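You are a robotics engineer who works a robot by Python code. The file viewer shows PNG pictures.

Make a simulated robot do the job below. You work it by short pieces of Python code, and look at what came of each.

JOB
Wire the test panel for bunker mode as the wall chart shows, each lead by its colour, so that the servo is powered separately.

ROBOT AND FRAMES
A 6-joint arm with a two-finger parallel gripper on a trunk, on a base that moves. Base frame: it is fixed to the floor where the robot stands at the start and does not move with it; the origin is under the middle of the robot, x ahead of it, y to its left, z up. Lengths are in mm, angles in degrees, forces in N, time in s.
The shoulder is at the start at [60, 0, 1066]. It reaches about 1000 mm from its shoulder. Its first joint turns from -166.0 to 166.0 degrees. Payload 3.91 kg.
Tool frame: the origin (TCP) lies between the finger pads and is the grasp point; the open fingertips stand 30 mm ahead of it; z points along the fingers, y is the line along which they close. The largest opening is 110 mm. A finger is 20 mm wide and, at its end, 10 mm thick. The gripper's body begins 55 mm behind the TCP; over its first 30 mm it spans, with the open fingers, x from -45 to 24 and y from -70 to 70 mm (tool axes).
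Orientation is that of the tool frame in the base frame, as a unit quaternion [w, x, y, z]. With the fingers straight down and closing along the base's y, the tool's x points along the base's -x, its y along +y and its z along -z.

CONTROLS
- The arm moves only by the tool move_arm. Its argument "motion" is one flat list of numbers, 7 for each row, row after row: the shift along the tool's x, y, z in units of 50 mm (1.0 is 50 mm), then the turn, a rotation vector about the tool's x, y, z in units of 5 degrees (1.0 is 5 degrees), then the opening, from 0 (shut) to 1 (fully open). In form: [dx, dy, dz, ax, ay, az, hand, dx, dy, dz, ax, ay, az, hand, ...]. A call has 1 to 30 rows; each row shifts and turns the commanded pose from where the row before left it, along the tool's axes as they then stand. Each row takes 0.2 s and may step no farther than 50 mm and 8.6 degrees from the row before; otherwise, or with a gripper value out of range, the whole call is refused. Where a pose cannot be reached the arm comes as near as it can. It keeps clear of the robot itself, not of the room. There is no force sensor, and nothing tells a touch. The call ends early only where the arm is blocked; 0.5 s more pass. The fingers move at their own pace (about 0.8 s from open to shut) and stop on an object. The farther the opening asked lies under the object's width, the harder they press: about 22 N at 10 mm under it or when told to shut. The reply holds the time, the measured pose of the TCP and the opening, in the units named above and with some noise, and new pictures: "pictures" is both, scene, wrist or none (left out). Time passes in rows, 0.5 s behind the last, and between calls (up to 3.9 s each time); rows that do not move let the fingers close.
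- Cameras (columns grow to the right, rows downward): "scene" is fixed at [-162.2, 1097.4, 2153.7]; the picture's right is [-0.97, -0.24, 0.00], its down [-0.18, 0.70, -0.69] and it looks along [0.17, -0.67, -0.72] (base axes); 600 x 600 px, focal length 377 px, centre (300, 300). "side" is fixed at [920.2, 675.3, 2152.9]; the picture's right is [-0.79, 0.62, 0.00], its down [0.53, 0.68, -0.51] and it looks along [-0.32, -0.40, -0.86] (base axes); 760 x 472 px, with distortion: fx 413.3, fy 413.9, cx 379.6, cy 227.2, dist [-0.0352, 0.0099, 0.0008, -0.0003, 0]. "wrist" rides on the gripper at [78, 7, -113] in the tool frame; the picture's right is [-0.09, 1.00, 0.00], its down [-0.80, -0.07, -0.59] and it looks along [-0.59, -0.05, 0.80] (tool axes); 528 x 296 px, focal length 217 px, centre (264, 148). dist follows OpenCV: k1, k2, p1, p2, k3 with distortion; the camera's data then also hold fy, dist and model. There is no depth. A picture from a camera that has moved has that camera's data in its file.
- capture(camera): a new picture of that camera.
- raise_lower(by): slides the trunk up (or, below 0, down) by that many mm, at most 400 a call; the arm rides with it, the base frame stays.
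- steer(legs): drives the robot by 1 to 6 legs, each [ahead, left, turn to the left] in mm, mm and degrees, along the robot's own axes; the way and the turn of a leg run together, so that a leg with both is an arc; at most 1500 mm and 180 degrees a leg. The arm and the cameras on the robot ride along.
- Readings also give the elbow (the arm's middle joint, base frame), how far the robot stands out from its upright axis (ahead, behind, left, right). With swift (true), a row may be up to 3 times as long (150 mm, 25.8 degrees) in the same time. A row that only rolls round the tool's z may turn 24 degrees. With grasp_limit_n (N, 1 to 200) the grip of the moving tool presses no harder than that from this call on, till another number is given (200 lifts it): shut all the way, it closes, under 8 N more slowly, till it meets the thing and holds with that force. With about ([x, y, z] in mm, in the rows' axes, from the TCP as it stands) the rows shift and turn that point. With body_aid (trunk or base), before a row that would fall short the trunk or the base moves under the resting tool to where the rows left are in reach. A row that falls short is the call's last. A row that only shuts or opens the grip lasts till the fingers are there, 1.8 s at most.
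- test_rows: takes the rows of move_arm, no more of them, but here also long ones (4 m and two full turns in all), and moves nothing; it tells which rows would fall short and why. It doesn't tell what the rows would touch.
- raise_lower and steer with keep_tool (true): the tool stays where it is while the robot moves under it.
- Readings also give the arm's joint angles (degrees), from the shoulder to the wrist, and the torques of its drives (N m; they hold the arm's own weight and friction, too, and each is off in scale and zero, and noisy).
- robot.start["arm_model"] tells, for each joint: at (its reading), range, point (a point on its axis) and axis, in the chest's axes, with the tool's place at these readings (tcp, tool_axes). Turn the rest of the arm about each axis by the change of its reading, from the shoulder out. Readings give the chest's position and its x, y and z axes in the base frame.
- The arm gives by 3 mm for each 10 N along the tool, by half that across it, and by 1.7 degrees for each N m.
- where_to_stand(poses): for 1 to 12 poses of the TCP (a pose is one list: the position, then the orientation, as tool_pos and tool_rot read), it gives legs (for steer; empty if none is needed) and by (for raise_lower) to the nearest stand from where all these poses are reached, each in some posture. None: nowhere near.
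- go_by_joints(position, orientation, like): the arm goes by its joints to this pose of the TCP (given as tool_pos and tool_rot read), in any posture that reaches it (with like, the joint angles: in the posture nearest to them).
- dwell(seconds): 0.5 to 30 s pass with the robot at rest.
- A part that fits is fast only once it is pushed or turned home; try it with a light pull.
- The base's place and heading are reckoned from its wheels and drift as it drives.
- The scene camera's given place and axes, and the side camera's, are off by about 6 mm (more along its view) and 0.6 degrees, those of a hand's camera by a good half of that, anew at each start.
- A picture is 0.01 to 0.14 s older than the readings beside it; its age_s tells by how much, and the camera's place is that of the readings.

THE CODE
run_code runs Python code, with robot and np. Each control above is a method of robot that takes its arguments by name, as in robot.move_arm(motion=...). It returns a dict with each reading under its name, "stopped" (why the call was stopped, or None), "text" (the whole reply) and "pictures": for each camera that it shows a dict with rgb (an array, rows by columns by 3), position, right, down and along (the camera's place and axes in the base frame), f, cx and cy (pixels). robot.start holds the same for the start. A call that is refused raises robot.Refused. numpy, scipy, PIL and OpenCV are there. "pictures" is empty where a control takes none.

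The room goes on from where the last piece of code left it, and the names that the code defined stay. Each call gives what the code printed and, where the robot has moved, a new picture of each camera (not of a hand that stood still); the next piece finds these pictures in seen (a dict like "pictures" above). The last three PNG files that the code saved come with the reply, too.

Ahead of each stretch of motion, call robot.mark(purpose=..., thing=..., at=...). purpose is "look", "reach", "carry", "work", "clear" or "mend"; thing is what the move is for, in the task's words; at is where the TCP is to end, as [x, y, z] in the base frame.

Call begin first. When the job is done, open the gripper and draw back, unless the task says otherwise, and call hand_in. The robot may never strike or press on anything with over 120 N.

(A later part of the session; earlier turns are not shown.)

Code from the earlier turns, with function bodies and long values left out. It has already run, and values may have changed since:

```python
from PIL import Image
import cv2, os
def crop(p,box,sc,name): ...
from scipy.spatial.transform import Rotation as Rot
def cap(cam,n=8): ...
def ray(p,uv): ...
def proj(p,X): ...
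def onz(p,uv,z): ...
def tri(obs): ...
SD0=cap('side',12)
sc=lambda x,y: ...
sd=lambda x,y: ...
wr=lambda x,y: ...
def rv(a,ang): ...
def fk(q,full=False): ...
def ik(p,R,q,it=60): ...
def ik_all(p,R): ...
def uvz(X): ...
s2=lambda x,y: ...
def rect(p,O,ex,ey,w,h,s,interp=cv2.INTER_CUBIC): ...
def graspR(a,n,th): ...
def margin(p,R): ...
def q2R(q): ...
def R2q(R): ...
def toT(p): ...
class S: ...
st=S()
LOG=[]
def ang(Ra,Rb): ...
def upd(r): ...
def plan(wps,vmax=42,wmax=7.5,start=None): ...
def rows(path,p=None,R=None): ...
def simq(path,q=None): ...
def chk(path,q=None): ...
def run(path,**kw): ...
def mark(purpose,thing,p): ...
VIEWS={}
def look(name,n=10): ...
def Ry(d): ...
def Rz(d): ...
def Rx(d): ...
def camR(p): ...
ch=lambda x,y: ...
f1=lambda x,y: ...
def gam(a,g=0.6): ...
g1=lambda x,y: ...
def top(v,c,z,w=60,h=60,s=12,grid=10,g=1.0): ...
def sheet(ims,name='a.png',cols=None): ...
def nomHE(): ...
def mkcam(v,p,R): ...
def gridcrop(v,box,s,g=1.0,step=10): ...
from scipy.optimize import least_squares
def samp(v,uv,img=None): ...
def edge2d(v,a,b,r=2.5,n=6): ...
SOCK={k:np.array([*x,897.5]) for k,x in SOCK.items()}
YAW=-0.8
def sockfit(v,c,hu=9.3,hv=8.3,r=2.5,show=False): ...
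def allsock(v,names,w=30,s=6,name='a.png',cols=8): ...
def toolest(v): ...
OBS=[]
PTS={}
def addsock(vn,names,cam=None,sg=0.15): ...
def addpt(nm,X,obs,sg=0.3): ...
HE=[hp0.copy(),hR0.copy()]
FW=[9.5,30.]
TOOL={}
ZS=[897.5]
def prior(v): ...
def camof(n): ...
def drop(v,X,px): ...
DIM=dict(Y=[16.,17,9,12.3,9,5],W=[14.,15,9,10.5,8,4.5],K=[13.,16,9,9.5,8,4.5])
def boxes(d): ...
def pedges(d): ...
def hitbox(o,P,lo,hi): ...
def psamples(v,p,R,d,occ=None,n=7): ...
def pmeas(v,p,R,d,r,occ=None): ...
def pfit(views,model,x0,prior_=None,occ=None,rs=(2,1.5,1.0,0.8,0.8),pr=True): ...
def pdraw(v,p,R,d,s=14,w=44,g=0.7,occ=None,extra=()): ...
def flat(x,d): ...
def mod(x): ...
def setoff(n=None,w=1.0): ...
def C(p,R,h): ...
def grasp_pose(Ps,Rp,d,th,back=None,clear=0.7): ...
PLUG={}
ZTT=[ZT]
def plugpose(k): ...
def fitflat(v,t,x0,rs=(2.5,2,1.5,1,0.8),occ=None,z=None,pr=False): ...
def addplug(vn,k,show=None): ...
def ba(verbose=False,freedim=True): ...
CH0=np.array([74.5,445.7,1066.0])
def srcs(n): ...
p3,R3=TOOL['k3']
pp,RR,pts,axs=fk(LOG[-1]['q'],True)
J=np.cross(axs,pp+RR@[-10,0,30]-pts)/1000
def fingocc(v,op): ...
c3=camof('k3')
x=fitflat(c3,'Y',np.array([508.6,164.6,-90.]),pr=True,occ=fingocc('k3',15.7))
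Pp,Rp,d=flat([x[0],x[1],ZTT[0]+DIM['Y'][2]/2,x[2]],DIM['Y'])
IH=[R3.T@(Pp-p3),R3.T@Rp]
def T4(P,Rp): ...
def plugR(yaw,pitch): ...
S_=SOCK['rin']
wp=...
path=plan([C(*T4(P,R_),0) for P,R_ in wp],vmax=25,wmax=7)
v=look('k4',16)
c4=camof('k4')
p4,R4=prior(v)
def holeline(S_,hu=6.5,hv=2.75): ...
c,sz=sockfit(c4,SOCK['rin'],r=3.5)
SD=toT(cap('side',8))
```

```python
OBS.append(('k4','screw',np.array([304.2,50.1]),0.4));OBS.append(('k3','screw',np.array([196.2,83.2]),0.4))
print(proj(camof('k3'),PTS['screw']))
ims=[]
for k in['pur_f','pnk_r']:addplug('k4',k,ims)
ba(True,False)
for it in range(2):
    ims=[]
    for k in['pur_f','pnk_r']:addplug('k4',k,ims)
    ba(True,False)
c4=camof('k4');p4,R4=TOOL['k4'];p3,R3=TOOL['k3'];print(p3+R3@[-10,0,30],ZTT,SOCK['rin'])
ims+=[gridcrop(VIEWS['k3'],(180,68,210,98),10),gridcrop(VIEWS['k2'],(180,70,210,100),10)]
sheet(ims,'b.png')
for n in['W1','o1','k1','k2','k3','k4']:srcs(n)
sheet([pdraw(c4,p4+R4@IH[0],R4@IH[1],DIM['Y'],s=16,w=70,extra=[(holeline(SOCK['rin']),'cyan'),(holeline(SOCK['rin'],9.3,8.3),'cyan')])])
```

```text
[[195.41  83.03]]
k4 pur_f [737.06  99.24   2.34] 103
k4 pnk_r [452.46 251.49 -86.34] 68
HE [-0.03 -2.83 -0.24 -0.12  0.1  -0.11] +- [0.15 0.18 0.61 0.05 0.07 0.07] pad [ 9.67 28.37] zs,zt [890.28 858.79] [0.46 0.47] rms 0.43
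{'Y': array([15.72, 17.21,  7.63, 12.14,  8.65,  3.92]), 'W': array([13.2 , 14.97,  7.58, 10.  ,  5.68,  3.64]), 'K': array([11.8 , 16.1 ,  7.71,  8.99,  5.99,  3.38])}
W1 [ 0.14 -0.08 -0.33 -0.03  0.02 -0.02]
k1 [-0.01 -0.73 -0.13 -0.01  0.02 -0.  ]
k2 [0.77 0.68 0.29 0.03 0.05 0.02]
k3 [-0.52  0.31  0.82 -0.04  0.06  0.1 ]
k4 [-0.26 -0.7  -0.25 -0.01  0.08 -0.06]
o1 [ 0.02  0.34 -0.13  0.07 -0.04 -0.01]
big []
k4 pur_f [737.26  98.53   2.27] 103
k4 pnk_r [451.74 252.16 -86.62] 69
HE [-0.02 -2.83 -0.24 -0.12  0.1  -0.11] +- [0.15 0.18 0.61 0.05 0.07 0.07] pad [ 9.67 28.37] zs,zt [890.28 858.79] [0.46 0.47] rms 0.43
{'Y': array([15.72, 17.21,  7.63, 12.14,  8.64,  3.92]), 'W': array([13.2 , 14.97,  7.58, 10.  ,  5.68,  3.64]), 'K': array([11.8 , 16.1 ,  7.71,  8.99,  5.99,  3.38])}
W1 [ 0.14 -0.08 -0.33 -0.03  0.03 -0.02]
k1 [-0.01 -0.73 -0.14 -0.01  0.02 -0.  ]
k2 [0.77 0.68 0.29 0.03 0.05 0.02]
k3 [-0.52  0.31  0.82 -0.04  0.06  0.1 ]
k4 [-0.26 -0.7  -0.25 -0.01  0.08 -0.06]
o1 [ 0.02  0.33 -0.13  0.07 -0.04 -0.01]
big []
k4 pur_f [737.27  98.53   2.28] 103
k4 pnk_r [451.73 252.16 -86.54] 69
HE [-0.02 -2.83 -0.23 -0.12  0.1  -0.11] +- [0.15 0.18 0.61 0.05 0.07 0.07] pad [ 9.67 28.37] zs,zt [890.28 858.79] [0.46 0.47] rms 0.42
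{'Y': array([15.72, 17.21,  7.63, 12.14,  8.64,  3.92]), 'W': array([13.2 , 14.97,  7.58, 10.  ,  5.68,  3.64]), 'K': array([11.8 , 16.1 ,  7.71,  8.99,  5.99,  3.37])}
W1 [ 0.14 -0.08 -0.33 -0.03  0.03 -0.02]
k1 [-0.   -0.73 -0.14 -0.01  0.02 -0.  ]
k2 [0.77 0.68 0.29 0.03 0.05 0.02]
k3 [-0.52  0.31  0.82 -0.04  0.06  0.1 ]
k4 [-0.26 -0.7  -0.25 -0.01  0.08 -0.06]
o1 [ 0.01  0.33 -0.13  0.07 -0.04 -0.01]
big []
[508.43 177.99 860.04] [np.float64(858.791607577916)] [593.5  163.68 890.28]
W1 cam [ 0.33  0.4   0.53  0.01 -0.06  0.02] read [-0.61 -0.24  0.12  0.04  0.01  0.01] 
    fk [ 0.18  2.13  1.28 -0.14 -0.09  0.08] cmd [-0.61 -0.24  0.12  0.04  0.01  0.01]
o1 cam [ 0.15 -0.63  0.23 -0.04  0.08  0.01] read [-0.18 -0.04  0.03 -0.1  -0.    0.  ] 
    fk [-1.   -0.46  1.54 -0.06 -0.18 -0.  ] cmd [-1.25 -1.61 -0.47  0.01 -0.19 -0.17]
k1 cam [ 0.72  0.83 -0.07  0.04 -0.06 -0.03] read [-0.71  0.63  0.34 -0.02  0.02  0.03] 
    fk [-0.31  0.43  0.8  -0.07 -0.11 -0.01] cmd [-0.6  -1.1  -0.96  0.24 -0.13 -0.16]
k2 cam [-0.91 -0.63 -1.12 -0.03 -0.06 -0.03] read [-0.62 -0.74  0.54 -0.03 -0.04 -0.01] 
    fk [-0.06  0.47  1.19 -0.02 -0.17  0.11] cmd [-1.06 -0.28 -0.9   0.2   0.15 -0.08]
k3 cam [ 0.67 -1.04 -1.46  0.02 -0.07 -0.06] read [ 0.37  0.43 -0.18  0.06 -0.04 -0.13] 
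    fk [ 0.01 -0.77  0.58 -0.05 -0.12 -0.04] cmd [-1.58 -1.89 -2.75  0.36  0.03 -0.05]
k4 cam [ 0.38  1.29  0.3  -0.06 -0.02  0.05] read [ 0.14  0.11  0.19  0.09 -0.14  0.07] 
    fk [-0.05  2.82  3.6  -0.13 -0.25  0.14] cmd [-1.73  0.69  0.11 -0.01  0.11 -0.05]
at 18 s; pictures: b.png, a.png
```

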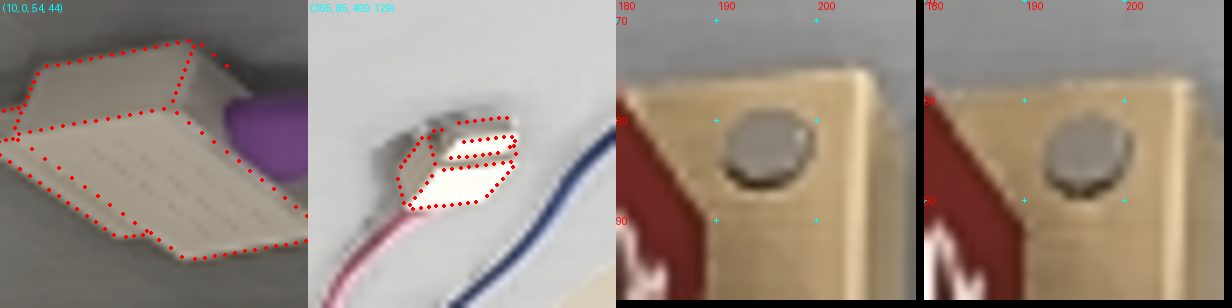

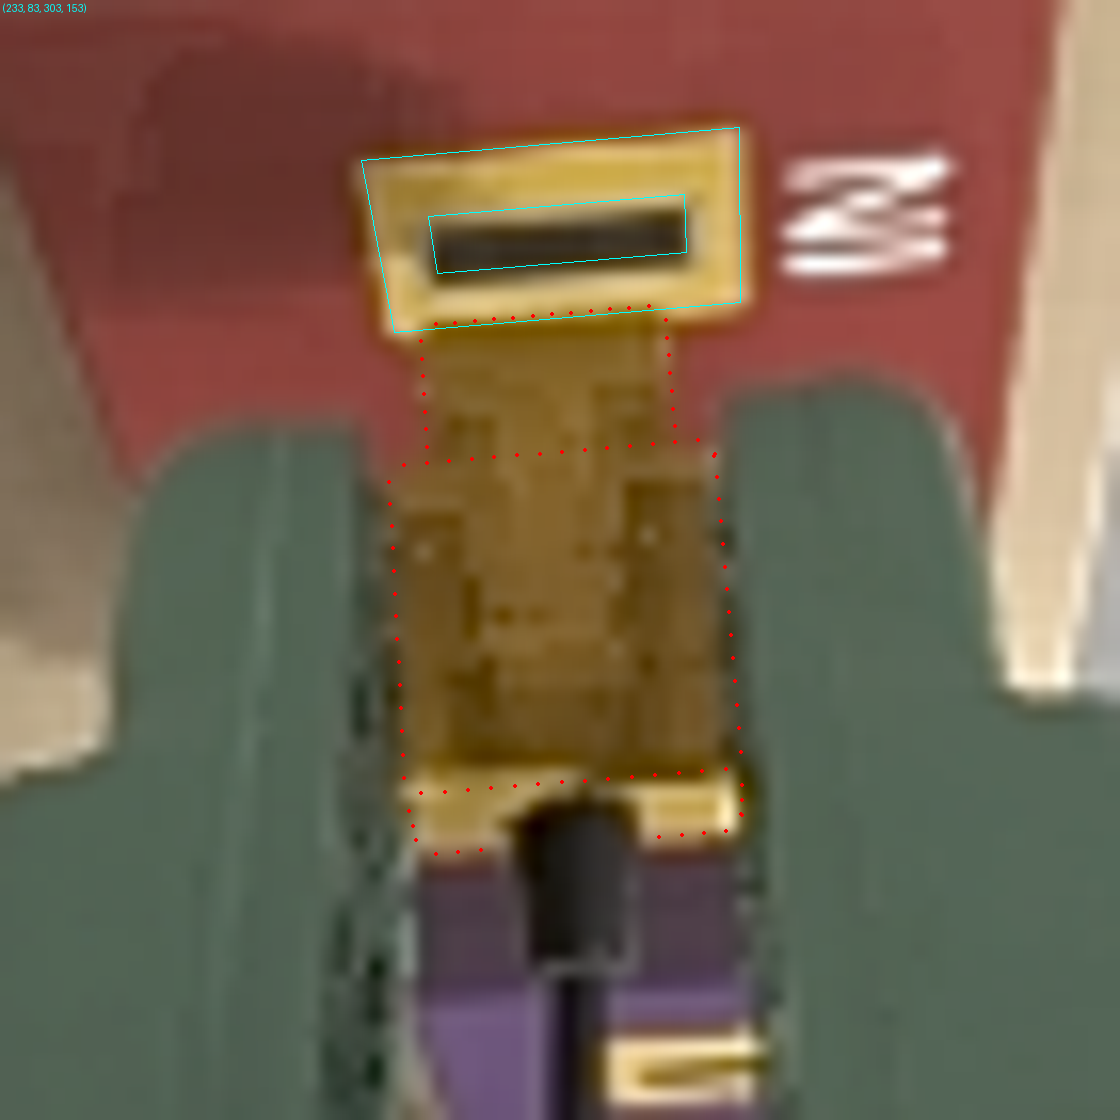

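```python
FW[:]=[9.67,28.4]
def inhand_from_table(n,t,x0,z=None):
    c=camof(n);p,R=TOOL.get(n) or prior(VIEWS[n]);z=ZTT[0] if z is None else z
    x=fitflat(c,t,np.array(x0,float),pr=True,occ=fingocc(n,DIM[t][0]),z=z);Pp,Rp,d=flat([x[0],x[1],z+DIM[t][2]/2,x[2]],DIM[t])
    return [R.T@(Pp-p),R.T@Rp]
def toolocc(op):
    def occ(P):
        m=np.zeros(len(P),bool)
        for sg in(1,-1):
            lo=np.array([-10,op/2+0.3 if sg>0 else -op/2-12,-55]);hi=np.array([10,op/2+12 if sg>0 else -op/2-0.3,29.5]);m|=hitbox(HE[0],P,lo,hi)
        return m
    return occ
def handfit(n,t,ih,sig=(3,1,0.3,10,2),piv=-13,show=None,rs=(1.5,1,0.8,0.8)):
    """plug in the tool frame: slide along a, w, n; pitch about the grip; yaw"""
    c=mkcam(VIEWS[n],*HE);d=DIM[t]
    def mod(x):
        R=ih[1]@Ry(x[3])@Rz(x[4]);g=ih[0]+ih[1]@np.array([piv+x[0],x[1],x[2]]);return [(g-R@np.array([piv,0,0]),R,d)]
    x=pfit([c],mod,np.zeros(5),lambda x:x/np.array(sig),toolocc(d[0]),rs)
    if show is not None:show.append(pdraw(c,*mod(x)[0],s=12,w=50,occ=toolocc(d[0])))
    return list(mod(x)[0][:2])
IH=inhand_from_table('k3','Y',[508.2,164.4,-90.4]);print(IH[0])
ims=[];a3=handfit('k3','Y',IH,show=ims);a4=handfit('k4','Y',IH,show=ims);sheet(ims)
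for ih in(IH,a3,a4):print(p4+R4@(ih[0]+ih[1][:,0]*8.65)-SOCK['rin'],(R4@ih[1])[:,0])
```

```text
fit [508.23 165.4  -90.1 ] +- [0.06 0.09 0.42] n [69] rms 0.78
[-0.7   0.06 38.87]
fit [-0.08  0.15 -0.21 -2.4  -0.51] +- [0.19 0.09 0.38 0.77 0.39] n [79] rms 0.67
fit [ 0.34  0.08 -0.17 -1.41 -0.88] +- [0.18 0.09 0.35 0.57 0.42] n [70] rms 0.67
[ 0.99 -3.19  8.06] [ 0.01  0.   -1.  ]
[ 0.94 -3.89  8.16] [-0.   -0.04 -1.  ]
[ 0.74 -3.55  7.73] [-0.01 -0.02 -1.  ]
at 18 s; pictures: a.png
```

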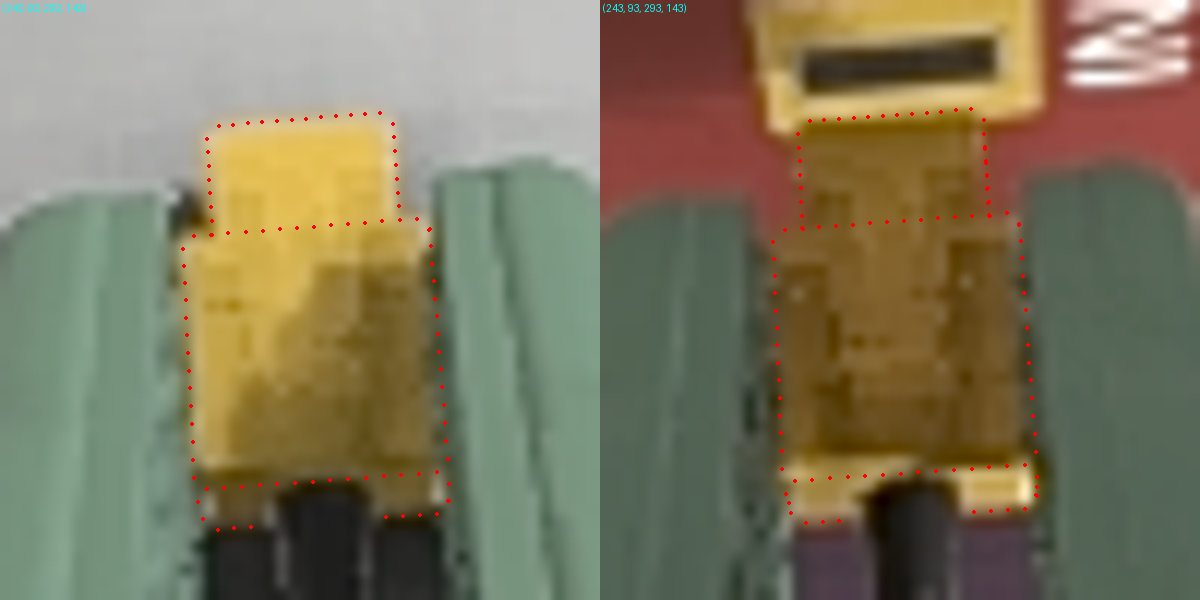

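```python
def pnp(n,socks=(),plugs=(),pr=True,sp=0.55,sr=0.08):
    """refine one view's tool pose from sockets and resting plugs"""
    v=VIEWS[n];p0,R0=prior(v);TOOL[n]=(p0,R0)
    for it in range(2):
        c=camof(n);ob=[];pm=[]
        for k in socks:
            cc,sz=sockfit(c,SOCK[k],r=3);ob.append((SOCK[k],proj(c,cc)[0]))
            if it==1 and pr:print(' ',k,cc-SOCK[k],np.array(sz))
        for k in plugs:
            t,x0=PLUG[k];x=fitflat(c,t,np.array(x0,float));d=DIM[t];ms=pmeas(c,*flat([x[0],x[1],ZTT[0]+d[2]/2,x[2]],d),0.9);P,Rp,d=plugpose(k);ed=pedges(d)
            pm.append((np.array([ed[m[0]][0]+m[1]*(ed[m[0]][1]-ed[m[0]][0]) for m in ms])@Rp.T+P,np.array([m[2] for m in ms]),np.array([m[3] for m in ms]),np.array([m[4] for m in ms])))
        def res(x):
            R=Rot.from_rotvec(np.radians(x[3:])).as_matrix()@R0;cc=mkcam(v,p0+x[:3]+R@HE[0],R@HE[1])
            return np.concatenate([x[:3]/sp,x[3:]/sr]+[(proj(cc,X)[0]-px)/0.2 for X,px in ob]+[((proj(cc,X)-px)*nn).sum(1)*w/1.0 for X,px,nn,w in pm])
        o=least_squares(res,np.zeros(6),loss='soft_l1');x=o.x;TOOL[n]=(p0+x[:3],Rot.from_rotvec(np.radians(x[3:])).as_matrix()@R0)
    if pr:print('pnp',n,x)
    return TOOL[n]
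def tip(n,t,ih=None):
    ih=ih or IH;p,R=TOOL.get(n) or prior(VIEWS[n]);return p+R@(ih[0]+ih[1][:,0]*DIM[t][4])
def showins(n,t,k,name='a.png',ih=None,w=70,s=12):
    ih=ih or IH;p,R=TOOL.get(n) or prior(VIEWS[n]);S_=SOCK[k]
    im=pdraw(camof(n),p+R@ih[0],R@ih[1],DIM[t],s=s,w=w,extra=[(holeline(S_,9.3,8.3),'cyan')]).rotate(180)
    c=proj(camof(n),p+R@ih[0]-(R@ih[1])[:,0]*4)[0];box=(int(c[0]-w/2),int(c[1]-w/2),int(c[0]-w/2)+w,int(c[1]-w/2)+w)
    raw=Image.fromarray(gam(VIEWS[n]['rgb'],0.7)).crop(box).resize((w*s,w*s),Image.BICUBIC).rotate(180);sheet([im,raw],name)
d_=SOCK['rin']+[0,0,2]-tip('k4','Y');print(d_)
mark('carry','black lead',st.p+d_)
r=run([(st.p+d_*[1,1,0.6],st.R,0),(st.p+d_,st.R,0)])
v=look('k5',16);pnp('k5',[],['pur_f','pnk_r']);print(tip('k5','Y')-SOCK['rin']);srcs('k5');showins('k5','Y','rin')
```

```text
[-0.99  3.19 -6.07]
t 18.7 p [591.87 142.18 933.7 ] err [0.25 0.73 1.25] rot err [-0.07 -0.24 -0.04] op 14.7 q [  36.2   57.3   60.1   27.4   85.7 -134.2] tq [  0.81 -27.67  -7.06  -0.54   0.39   0.27] chest [  74.19  444.37 1066.  ]  
pnp k5 [-0.06 -0.85 -1.03  0.    0.1  -0.05]
[-0.85  0.01  2.43]
k5 cam [ 0.75  0.34  1.15 -0.01 -0.05  0.17] read [-0.62  1.36  0.9   0.   -0.14 -0.06] 
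    fk [-0.33  2.25  3.45 -0.15 -0.22  0.1 ] cmd [-0.87  0.63 -0.35  0.07  0.1  -0.02]
at 19 s; pictures: scene, wrist, side, a.png
```

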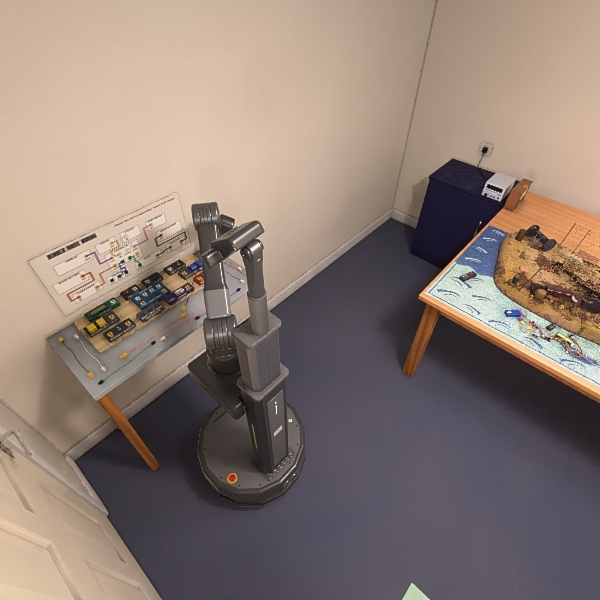

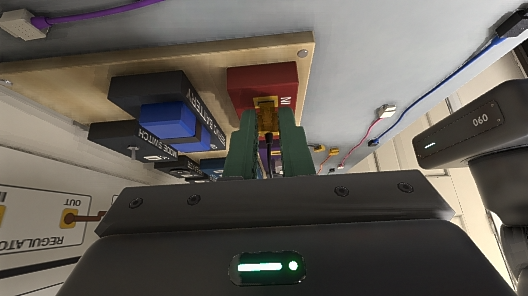

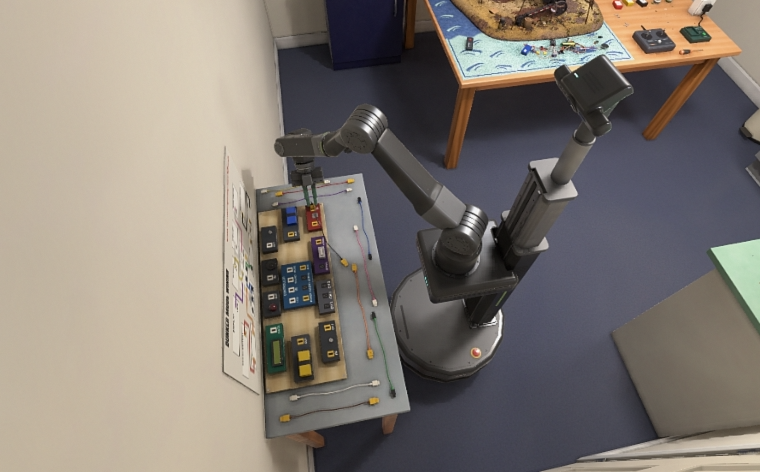

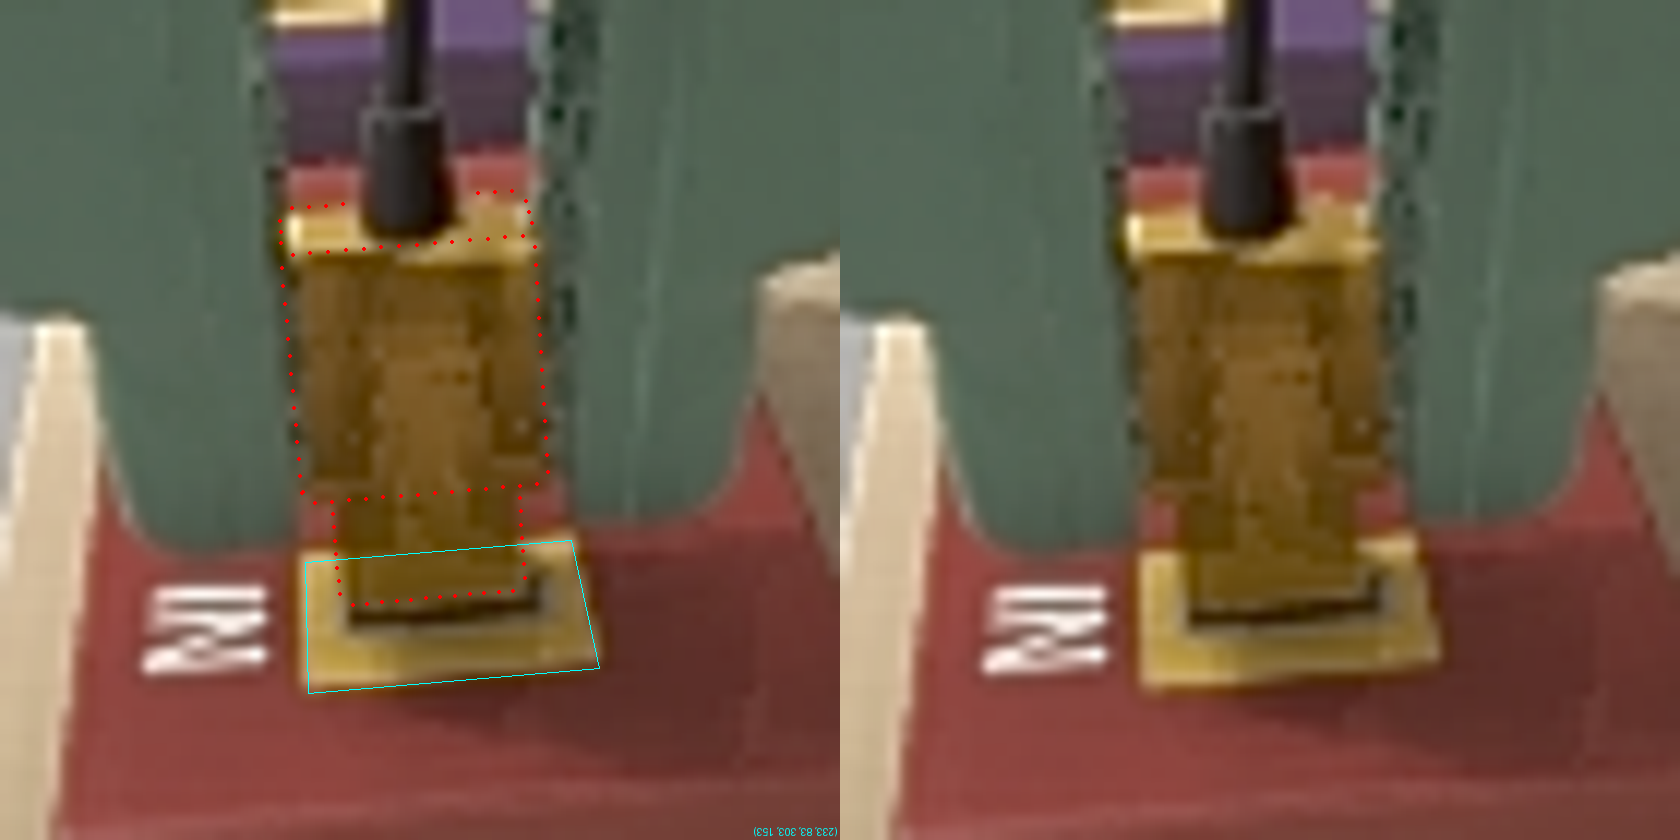

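```python
mark('work','black lead',st.p+[0.7,0,-11])
p0=st.p.copy()
r=run([(p0+[0.7,0,-0.8],st.R,0),(p0+[0.7,0,-2.5],st.R,0),(p0+[0.7,0,-4.5],st.R,0),(p0+[0.7,0,-6.5],st.R,0)])
v=look('k6',16);pnp('k6',[],['pur_f','pnk_r']);print(tip('k6','Y')-SOCK['rin']);srcs('k6');showins('k6','Y','rin')
```

```text
t 19.8 p [593.52 142.26 930.  ] err [1.2  0.82 4.05] rot err [ 0.25 -0.21  0.13] op 14.7 q [  36.2   58.    59.7   27.6   85.7 -134.4] tq [  1.96 -24.32  -6.51  -0.72  -0.5    0.21] chest [  73.92  444.45 1066.5 ]  
pnp k6 [ 0.21 -1.17 -1.4   0.01  0.07 -0.1 ]
[ 0.09  0.09 -1.93]
k6 cam [-0.52  0.76  1.12 -0.02 -0.06  0.14] read [ 0.1   1.57  1.68  0.01 -0.07  0.07] 
    fk [ 0.2   2.2   2.82 -0.14 -0.15  0.13] cmd [-1.1   0.76 -2.37 -0.24  0.14 -0.06]
at 20 s; pictures: scene, wrist, side, a.png
```

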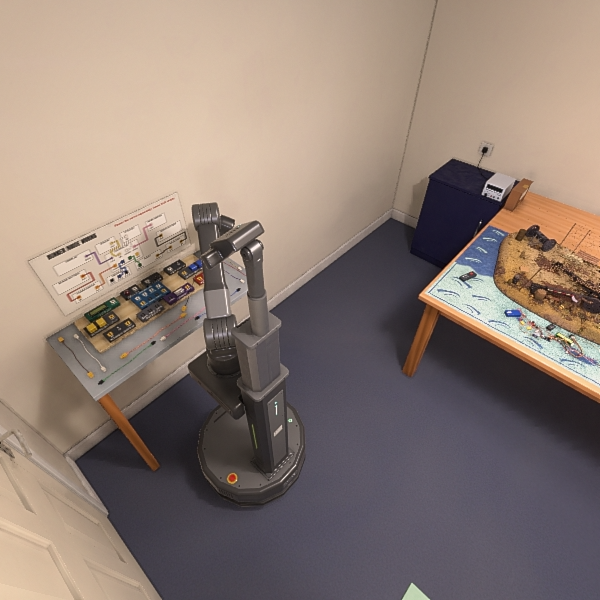

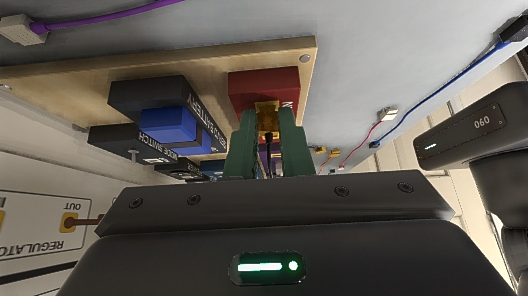

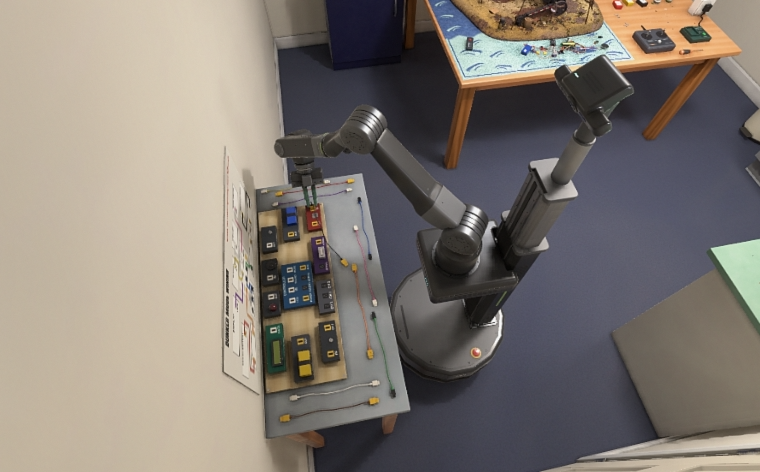

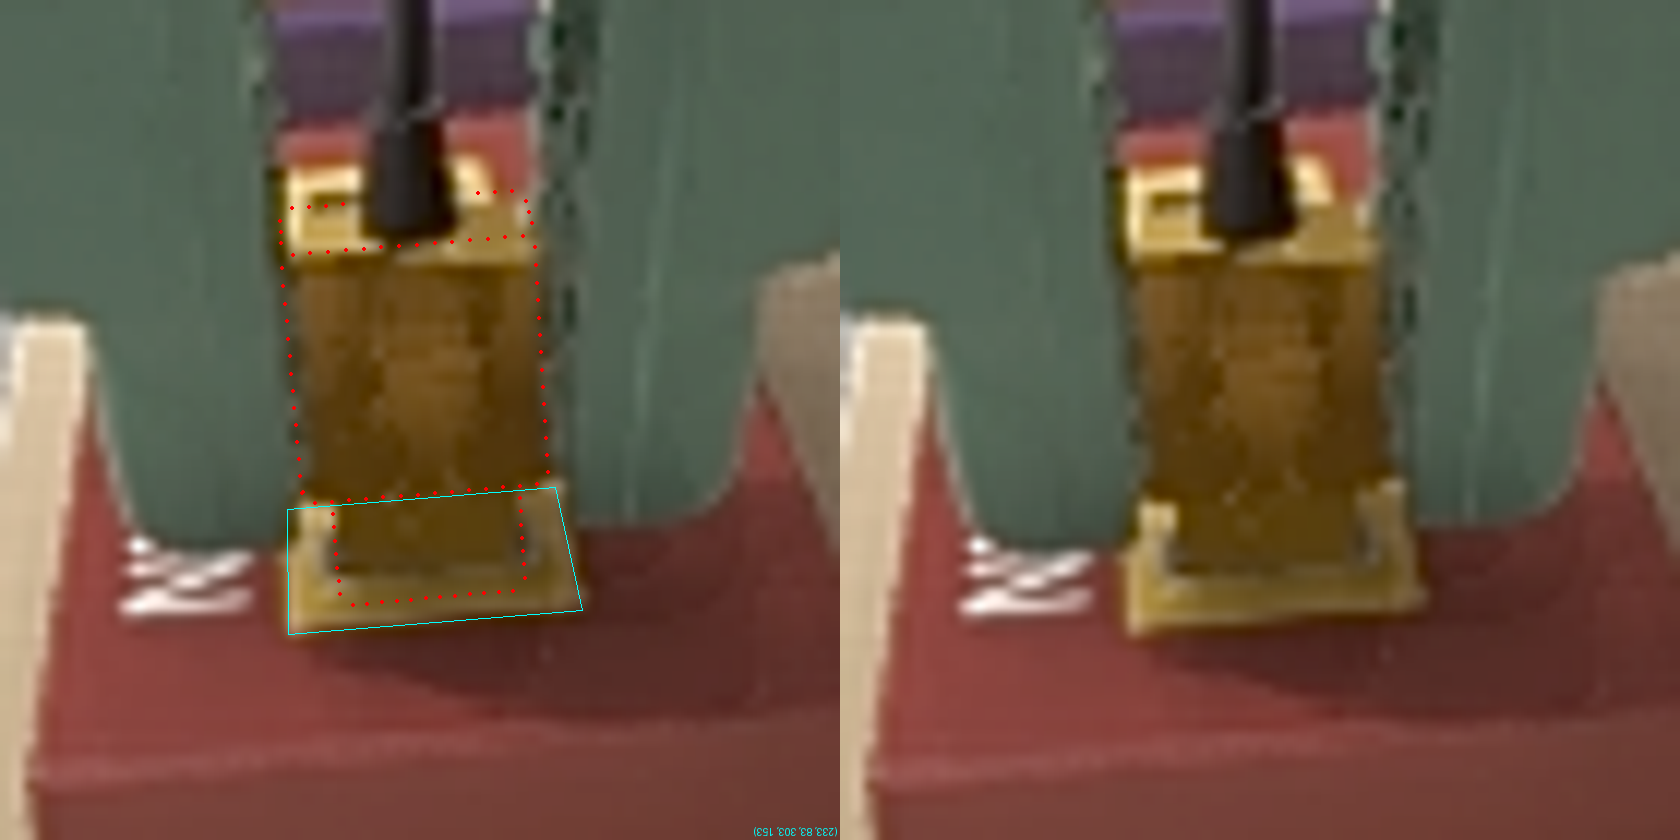

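```python
p0=st.p.copy()
r=run([(p0+[0,0,-2],st.R,0),(p0+[0,0,-4],st.R,0)])
v=look('k7',16);pnp('k7',[],['pur_f','pnk_r']);print(tip('k7','Y')-SOCK['rin']);srcs('k7');showins('k7','Y','rin')
```

```text
t 20.4 p [592.9  140.23 928.7 ] err [ 0.58 -1.21  6.75] rot err [ 0.52 -0.25  0.18] op 14.7 q [  36.3   58.3   59.5   27.8   85.8 -134.5] tq [  2.04 -22.    -6.57  -1.05  -1.01   0.14] chest [  73.69  444.67 1066.6 ]  
pnp k7 [-0.   -0.64 -1.55  0.    0.03 -0.21]
[-0.25  0.39 -3.59]
k7 cam [ 0.08  1.87  0.96 -0.05 -0.03  0.22] read [-0.08 -0.59  2.14  0.04 -0.02  0.2 ] 
    fk [ 0.92  1.6   2.7  -0.11 -0.09  0.15] cmd [-0.66  0.62 -4.61 -0.48  0.23  0.03]
at 20 s; pictures: scene, wrist, side, a.png
```

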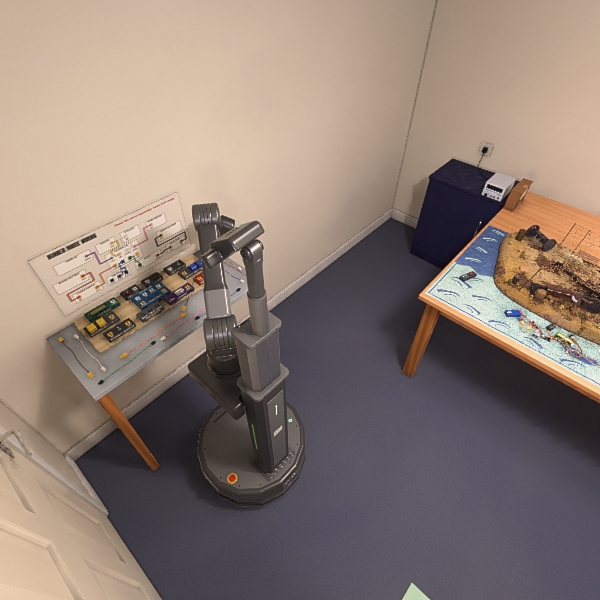

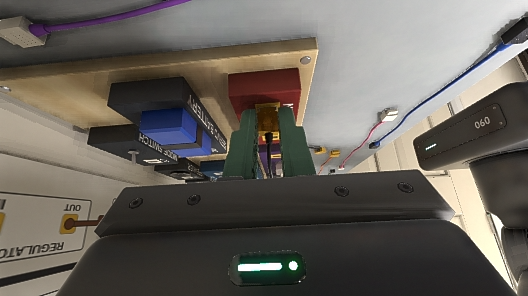

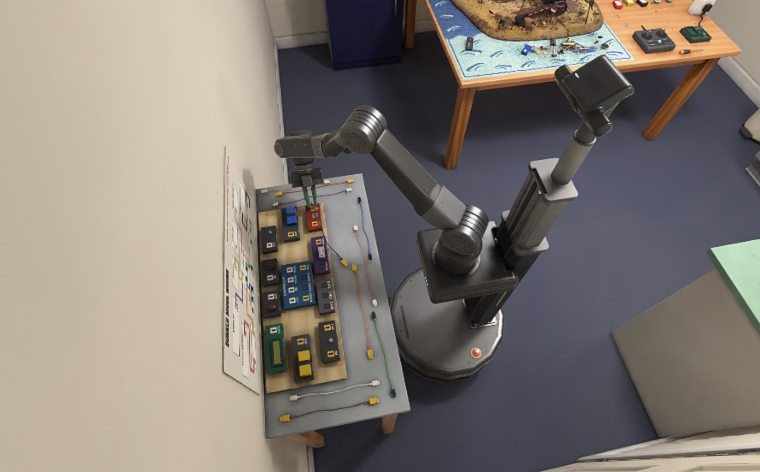

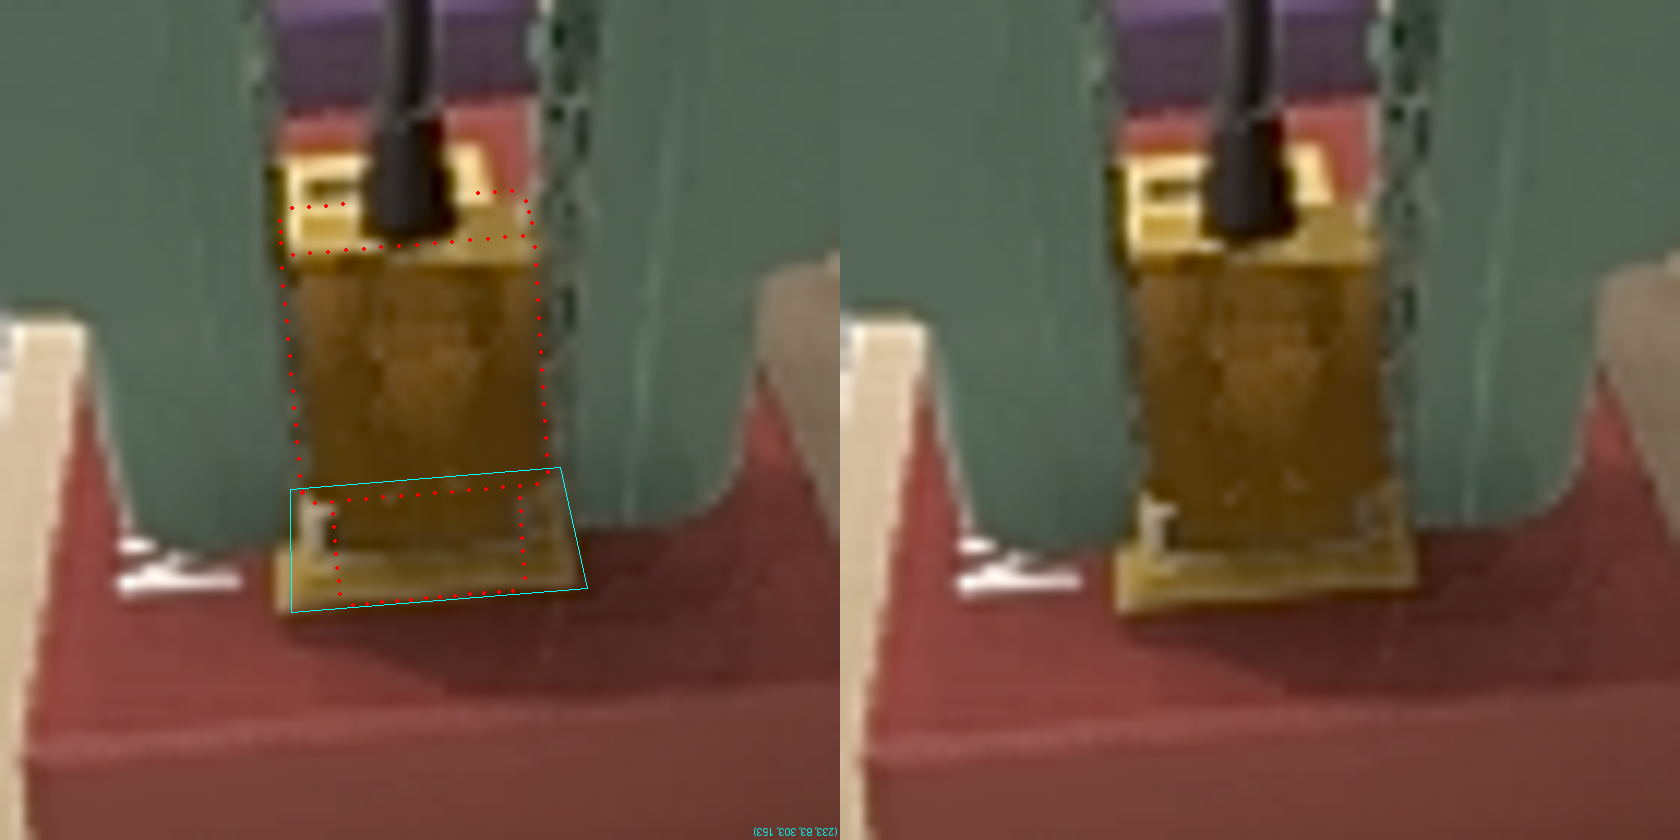

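```python
p0=st.p.copy()
r=run([(p0+[-0.1,0,-2],st.R,0),(p0+[-0.2,0,-4],st.R,0),(p0+[-0.3,0,-6],st.R,0)])
v=look('k8',16);pnp('k8',[],['pur_f','pnk_r']);print(tip('k8','Y')-SOCK['rin']);srcs('k8');showins('k8','Y','rin')
```

```text
t 21.2 p [594.43 141.61 922.3 ] err [2.41 0.17 6.35] rot err [ 0.61 -0.31  0.16] op 14.7 q [  36.3   58.8   59.5   27.9   85.5 -134.8] tq [  2.06 -20.01  -4.96  -1.29  -1.44   0.18] chest [  73.51  444.8  1066.6 ]  
pnp k8 [-0.48 -0.5  -1.26  0.02  0.07 -0.14]
[-0.05  0.75 -8.84]
k8 cam [-0.25  0.47  1.47 -0.05 -0.05  0.17] read [ 1.21  0.53  1.04 -0.   -0.1   0.11] 
    fk [ 0.71  1.73  2.83 -0.08 -0.12  0.14] cmd [-1.2   0.36 -5.31 -0.61  0.21 -0.05]
at 21 s; pictures: scene, wrist, side, a.png
```

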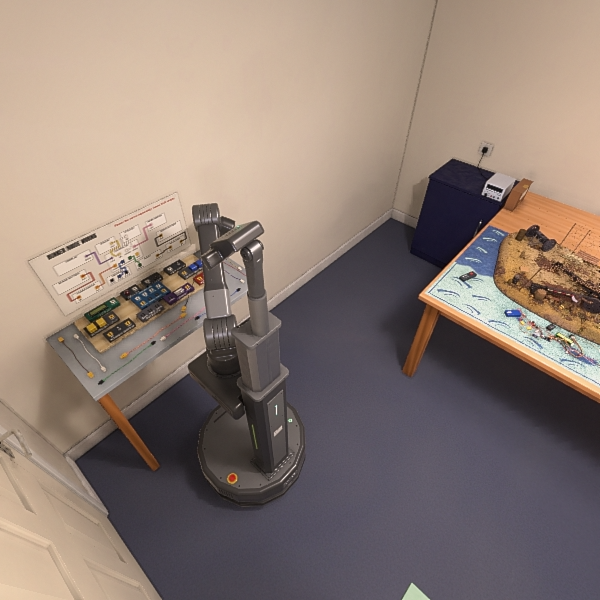

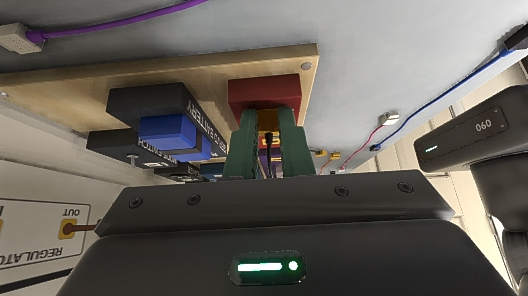

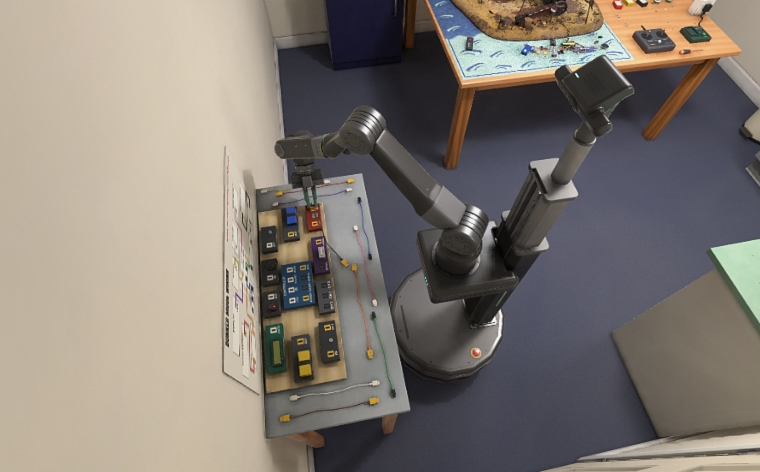

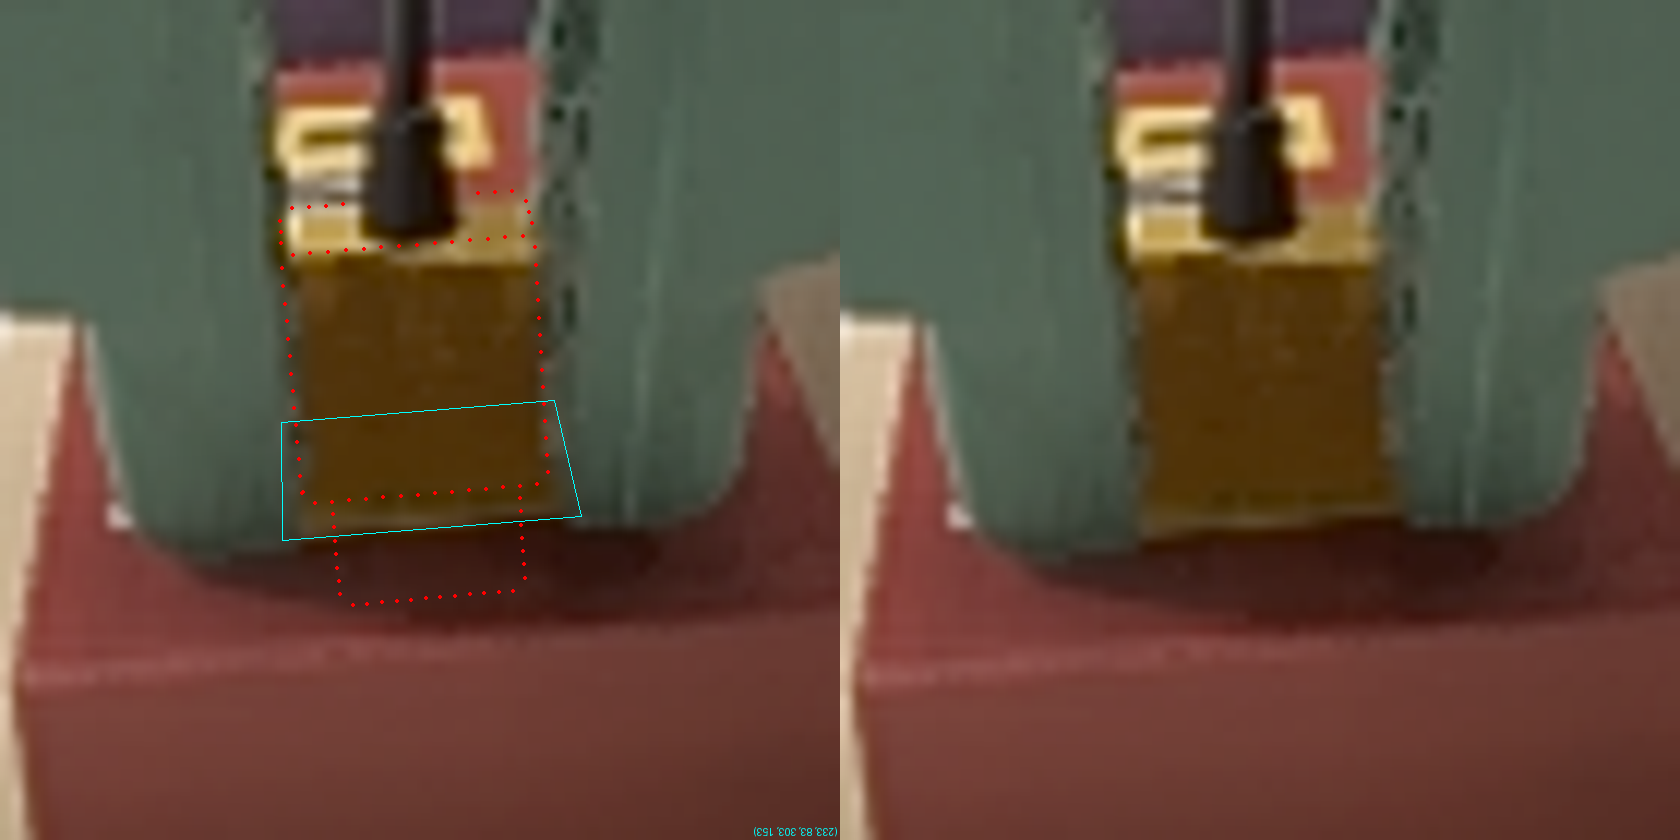

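```python
p0=st.p.copy()
r=run([(p0+[0,0,-2.5],st.R,0)])
v=look('k9',16);pnp('k9',[],['pur_f','pnk_r']);print(tip('k9','Y')-SOCK['rin']);srcs('k9')
def shift(a,b,box):
    A=cv2.cvtColor(VIEWS[a]['rgb'],cv2.COLOR_RGB2GRAY).astype(np.float32);Bm=cv2.cvtColor(VIEWS[b]['rgb'],cv2.COLOR_RGB2GRAY).astype(np.float32)
    x0,y0,x1,y1=box;t=cv2.resize(A[y0:y1,x0:x1],None,fx=8,fy=8,interpolation=cv2.INTER_CUBIC);m=8
    s_=cv2.resize(Bm[y0-m:y1+m,x0-m:x1+m],None,fx=8,fy=8,interpolation=cv2.INTER_CUBIC);cc=cv2.matchTemplate(s_,t,cv2.TM_CCOEFF_NORMED);_,mx,_,l=cv2.minMaxLoc(cc)
    return np.array(l)/8-m,round(mx,2)
print('scene',shift('k8','k9',(222,70,310,100)),'plug',shift('k8','k9',(260,128,278,145)))
```

```text
t 21.6 p [594.29 141.65 922.2 ] err [2.28 0.21 8.75] rot err [ 0.55 -0.62 -0.04] op 14.7 q [  36.4   58.8   59.6   28.    85.3 -135. ] tq [  2.44 -16.71  -3.33  -1.52  -1.53   0.26] chest [  72.57  444.87 1065.6 ]  
pnp k9 [-0.97 -0.52 -1.33  0.03  0.17 -0.1 ]
[-0.14  0.68 -8.77]
k9 cam [ 0.64  0.43  1.79 -0.03 -0.09  0.23] read [ 1.3   0.62  0.87 -0.03 -0.24 -0.04] 
    fk [ 0.59  1.26  2.16 -0.07 -0.16  0.13] cmd [-0.98  0.41 -7.88 -0.58  0.37  0.  ]
scene (array([0.  , 0.12]), 1.0) plug (array([0., 0.]), 0.99)
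at 22 s; pictures: scene, wrist, side
```

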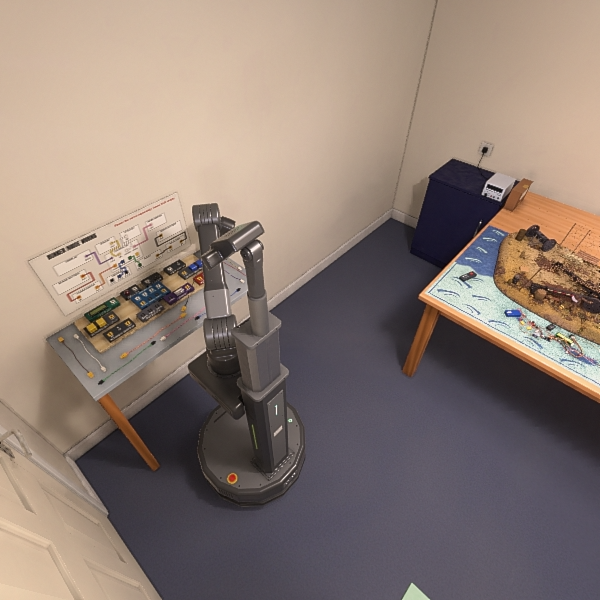

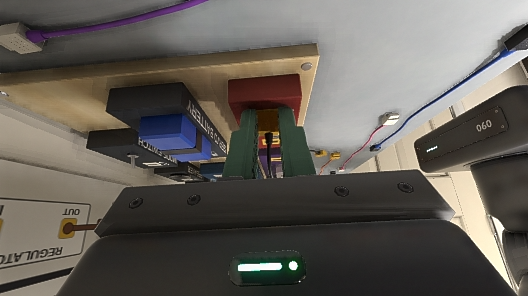

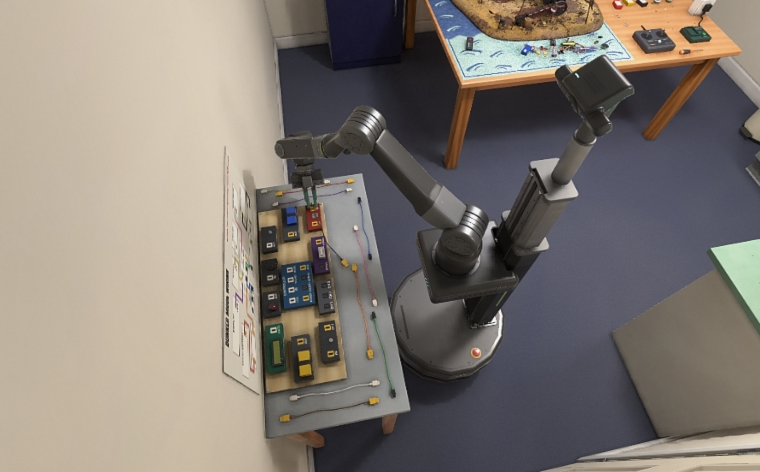

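```python
p0=st.p.copy()
mark('work','black lead',p0+[0,0,9.5])
r=run([(p0+[0,0,5],st.R,0),(p0+[0,0,9.5],st.R,0)])
v=look('k10',16);pnp('k10',[],['pur_f','pnk_r']);print(tip('k10','Y')-SOCK['rin']);srcs('k10')
print('scene',shift('k9','k10',(222,70,310,100)),'plug',shift('k9','k10',(260,128,278,145)))
```

```text
t 22.2 p [594.51 141.88 922.4 ] err [ 2.49  0.44 -0.55] rot err [ 0.15 -0.16  0.15] op 14.7 q [  36.2   58.4   59.9   27.6   85.1 -134.6] tq [  1.03 -29.68  -8.12  -0.47   0.18   0.29] chest [  74.19  444.59 1066.2 ]  
pnp k10 [ 0.07 -1.08 -0.99  0.    0.05 -0.04]
[ 0.67  0.29 -8.67]
k10 cam [-0.53  1.2   1.17  0.03  0.05  0.06] read [ 0.4   0.96  0.8  -0.03 -0.15  0.02] 
    fk [-0.88  2.16  4.11 -0.14 -0.28 -0.02] cmd [-2.1   0.52  1.35 -0.18  0.   -0.13]
scene (array([0., 0.]), 1.0) plug (array([0.  , 0.12]), 0.98)
at 22 s; pictures: scene, wrist, side
```

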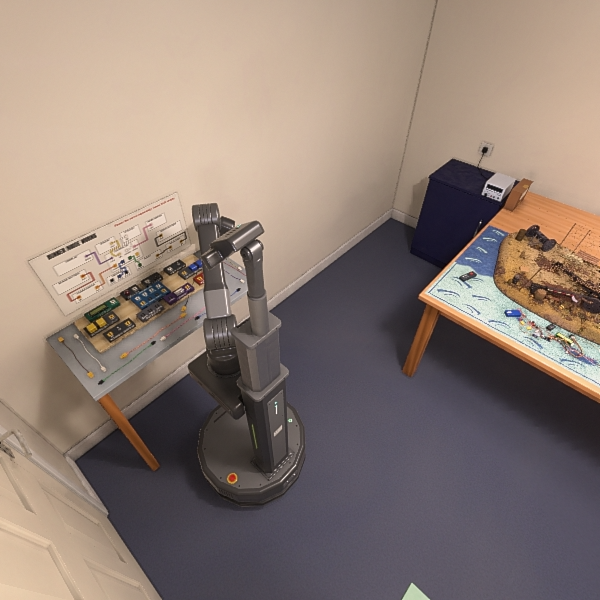

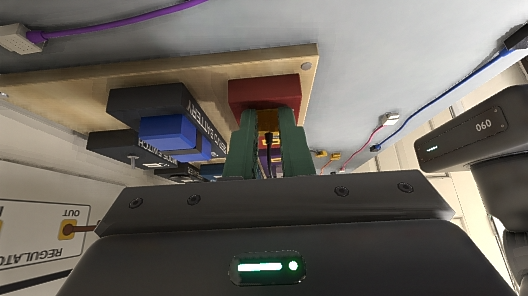

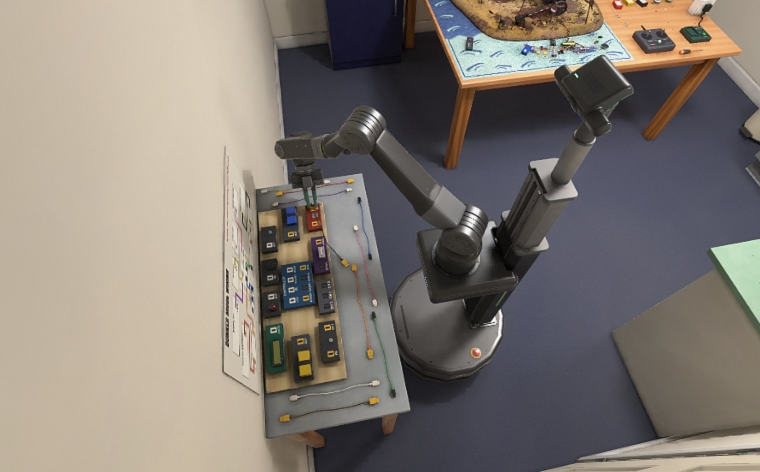

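```python
OBS[:]=OBS
def calfix(c,obs):
    R0=camR(c);X=np.array([o[0] for o in obs]);px=np.array([o[1] for o in obs])
    def mk(x):
        R=Rot.from_rotvec(np.radians(x[3:])).as_matrix()@R0;return dict(c,position=c['position']+x[:3],right=R[:,0],down=R[:,1],along=R[:,2])
    o=least_squares(lambda x:np.r_[x[:3]/10,x[3:]/0.8,((proj(mk(x),X)-px)/0.3).ravel()],np.zeros(6),loss='soft_l1');print(o.x,np.abs(o.fun[6:]*.3).max());return mk(o.x)
sdpx=dict(disp=(141,842),sens=(127,640),spk=(121,526),mode=(117,331),lcd=(254,664),ir=(249,600),sound=(244,540),cmode=(239,481),cpow=(336,650),radio=(328,585),cservo=(323,524),aux=(317,466),bb=(302,909),swin=(485,984),swout=(466,826),ch1=(460,697),ch2=(452,634),ch3=(445,574),sig=(430,459),spow=(412,312),rout=(387,202),rin=(377,114),sb=(245,265))
good=['disp','mode','lcd','ir','bb','ch3','spow','rout','rin','sb']
obs=[(SOCK[k],s2(*sdpx[k])) for k in good]
for k,c in dict(blk_r=(548,323),red_f=(317,255),pur_f=(301,296),pur_n=(597,239),blu_r=(637,280),pnk_r=(624,392)).items():
    P,Rp,d=plugpose(k);obs.append((P+Rp[:,0]*(d[4]-d[1])/2+[0,0,1],sd(*c)))
SDC=calfix(toT(SD0),obs)
for k in SOCK:
    e=onz(SDC,s2(*sdpx[k]),ZS[0]);print(k,SOCK[k][:2],(e-SOCK[k])[:2])
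    if k not in good:SOCK[k]=e
def side(n=8):return dict(SDC,rgb=cap('side',n)['rgb'])
top(SDC,(600,440),ZS[0],900,440,2,grid=50,g=0.8).save('a.png')
```

```text
[14.35 -5.83  5.61  0.23  0.   -0.68] 0.6181261531266388
disp [764.28 588.43] [-0.4   0.78]
sens [758. 475.] [6.28 1.22]
spk [757. 407.] [6.55 1.27]
mode [758.46 284.33] [0.28 0.14]
lcd [697.94 502.42] [-0.27  0.39]
ir [697.15 465.58] [ 0.06 -0.09]
sound [695.  426.5] [1.95 3.03]
cmode [695. 390.] [1.75 3.22]
cpow [651. 499.] [2.39 4.16]
radio [651. 463.] [2.87 1.85]
cservo [651. 427.] [1.98 1.18]
aux [651.  390.5] [1.81 1.75]
bb [685.31 641.49] [-0.43 -1.87]
sb [681.35 254.95] [ 0.6  -0.49]
swin [596. 687.] [1.75 7.76]
swout [596. 607.] [0.74 5.37]
ch1 [589.  538.5] [1.9  3.58]
ch2 [589.  502.5] [1.65 3.35]
ch3 [590.07 470.59] [ 0.  -0.1]
sig [589. 398.] [0.82 1.93]
spow [588.68 303.89] [0.18 0.52]
rout [593.93 227.8 ] [ 0.97 -0.58]
rin [593.5  163.68] [ 0.49 -0.07]
at 22 s; pictures: a.png
```

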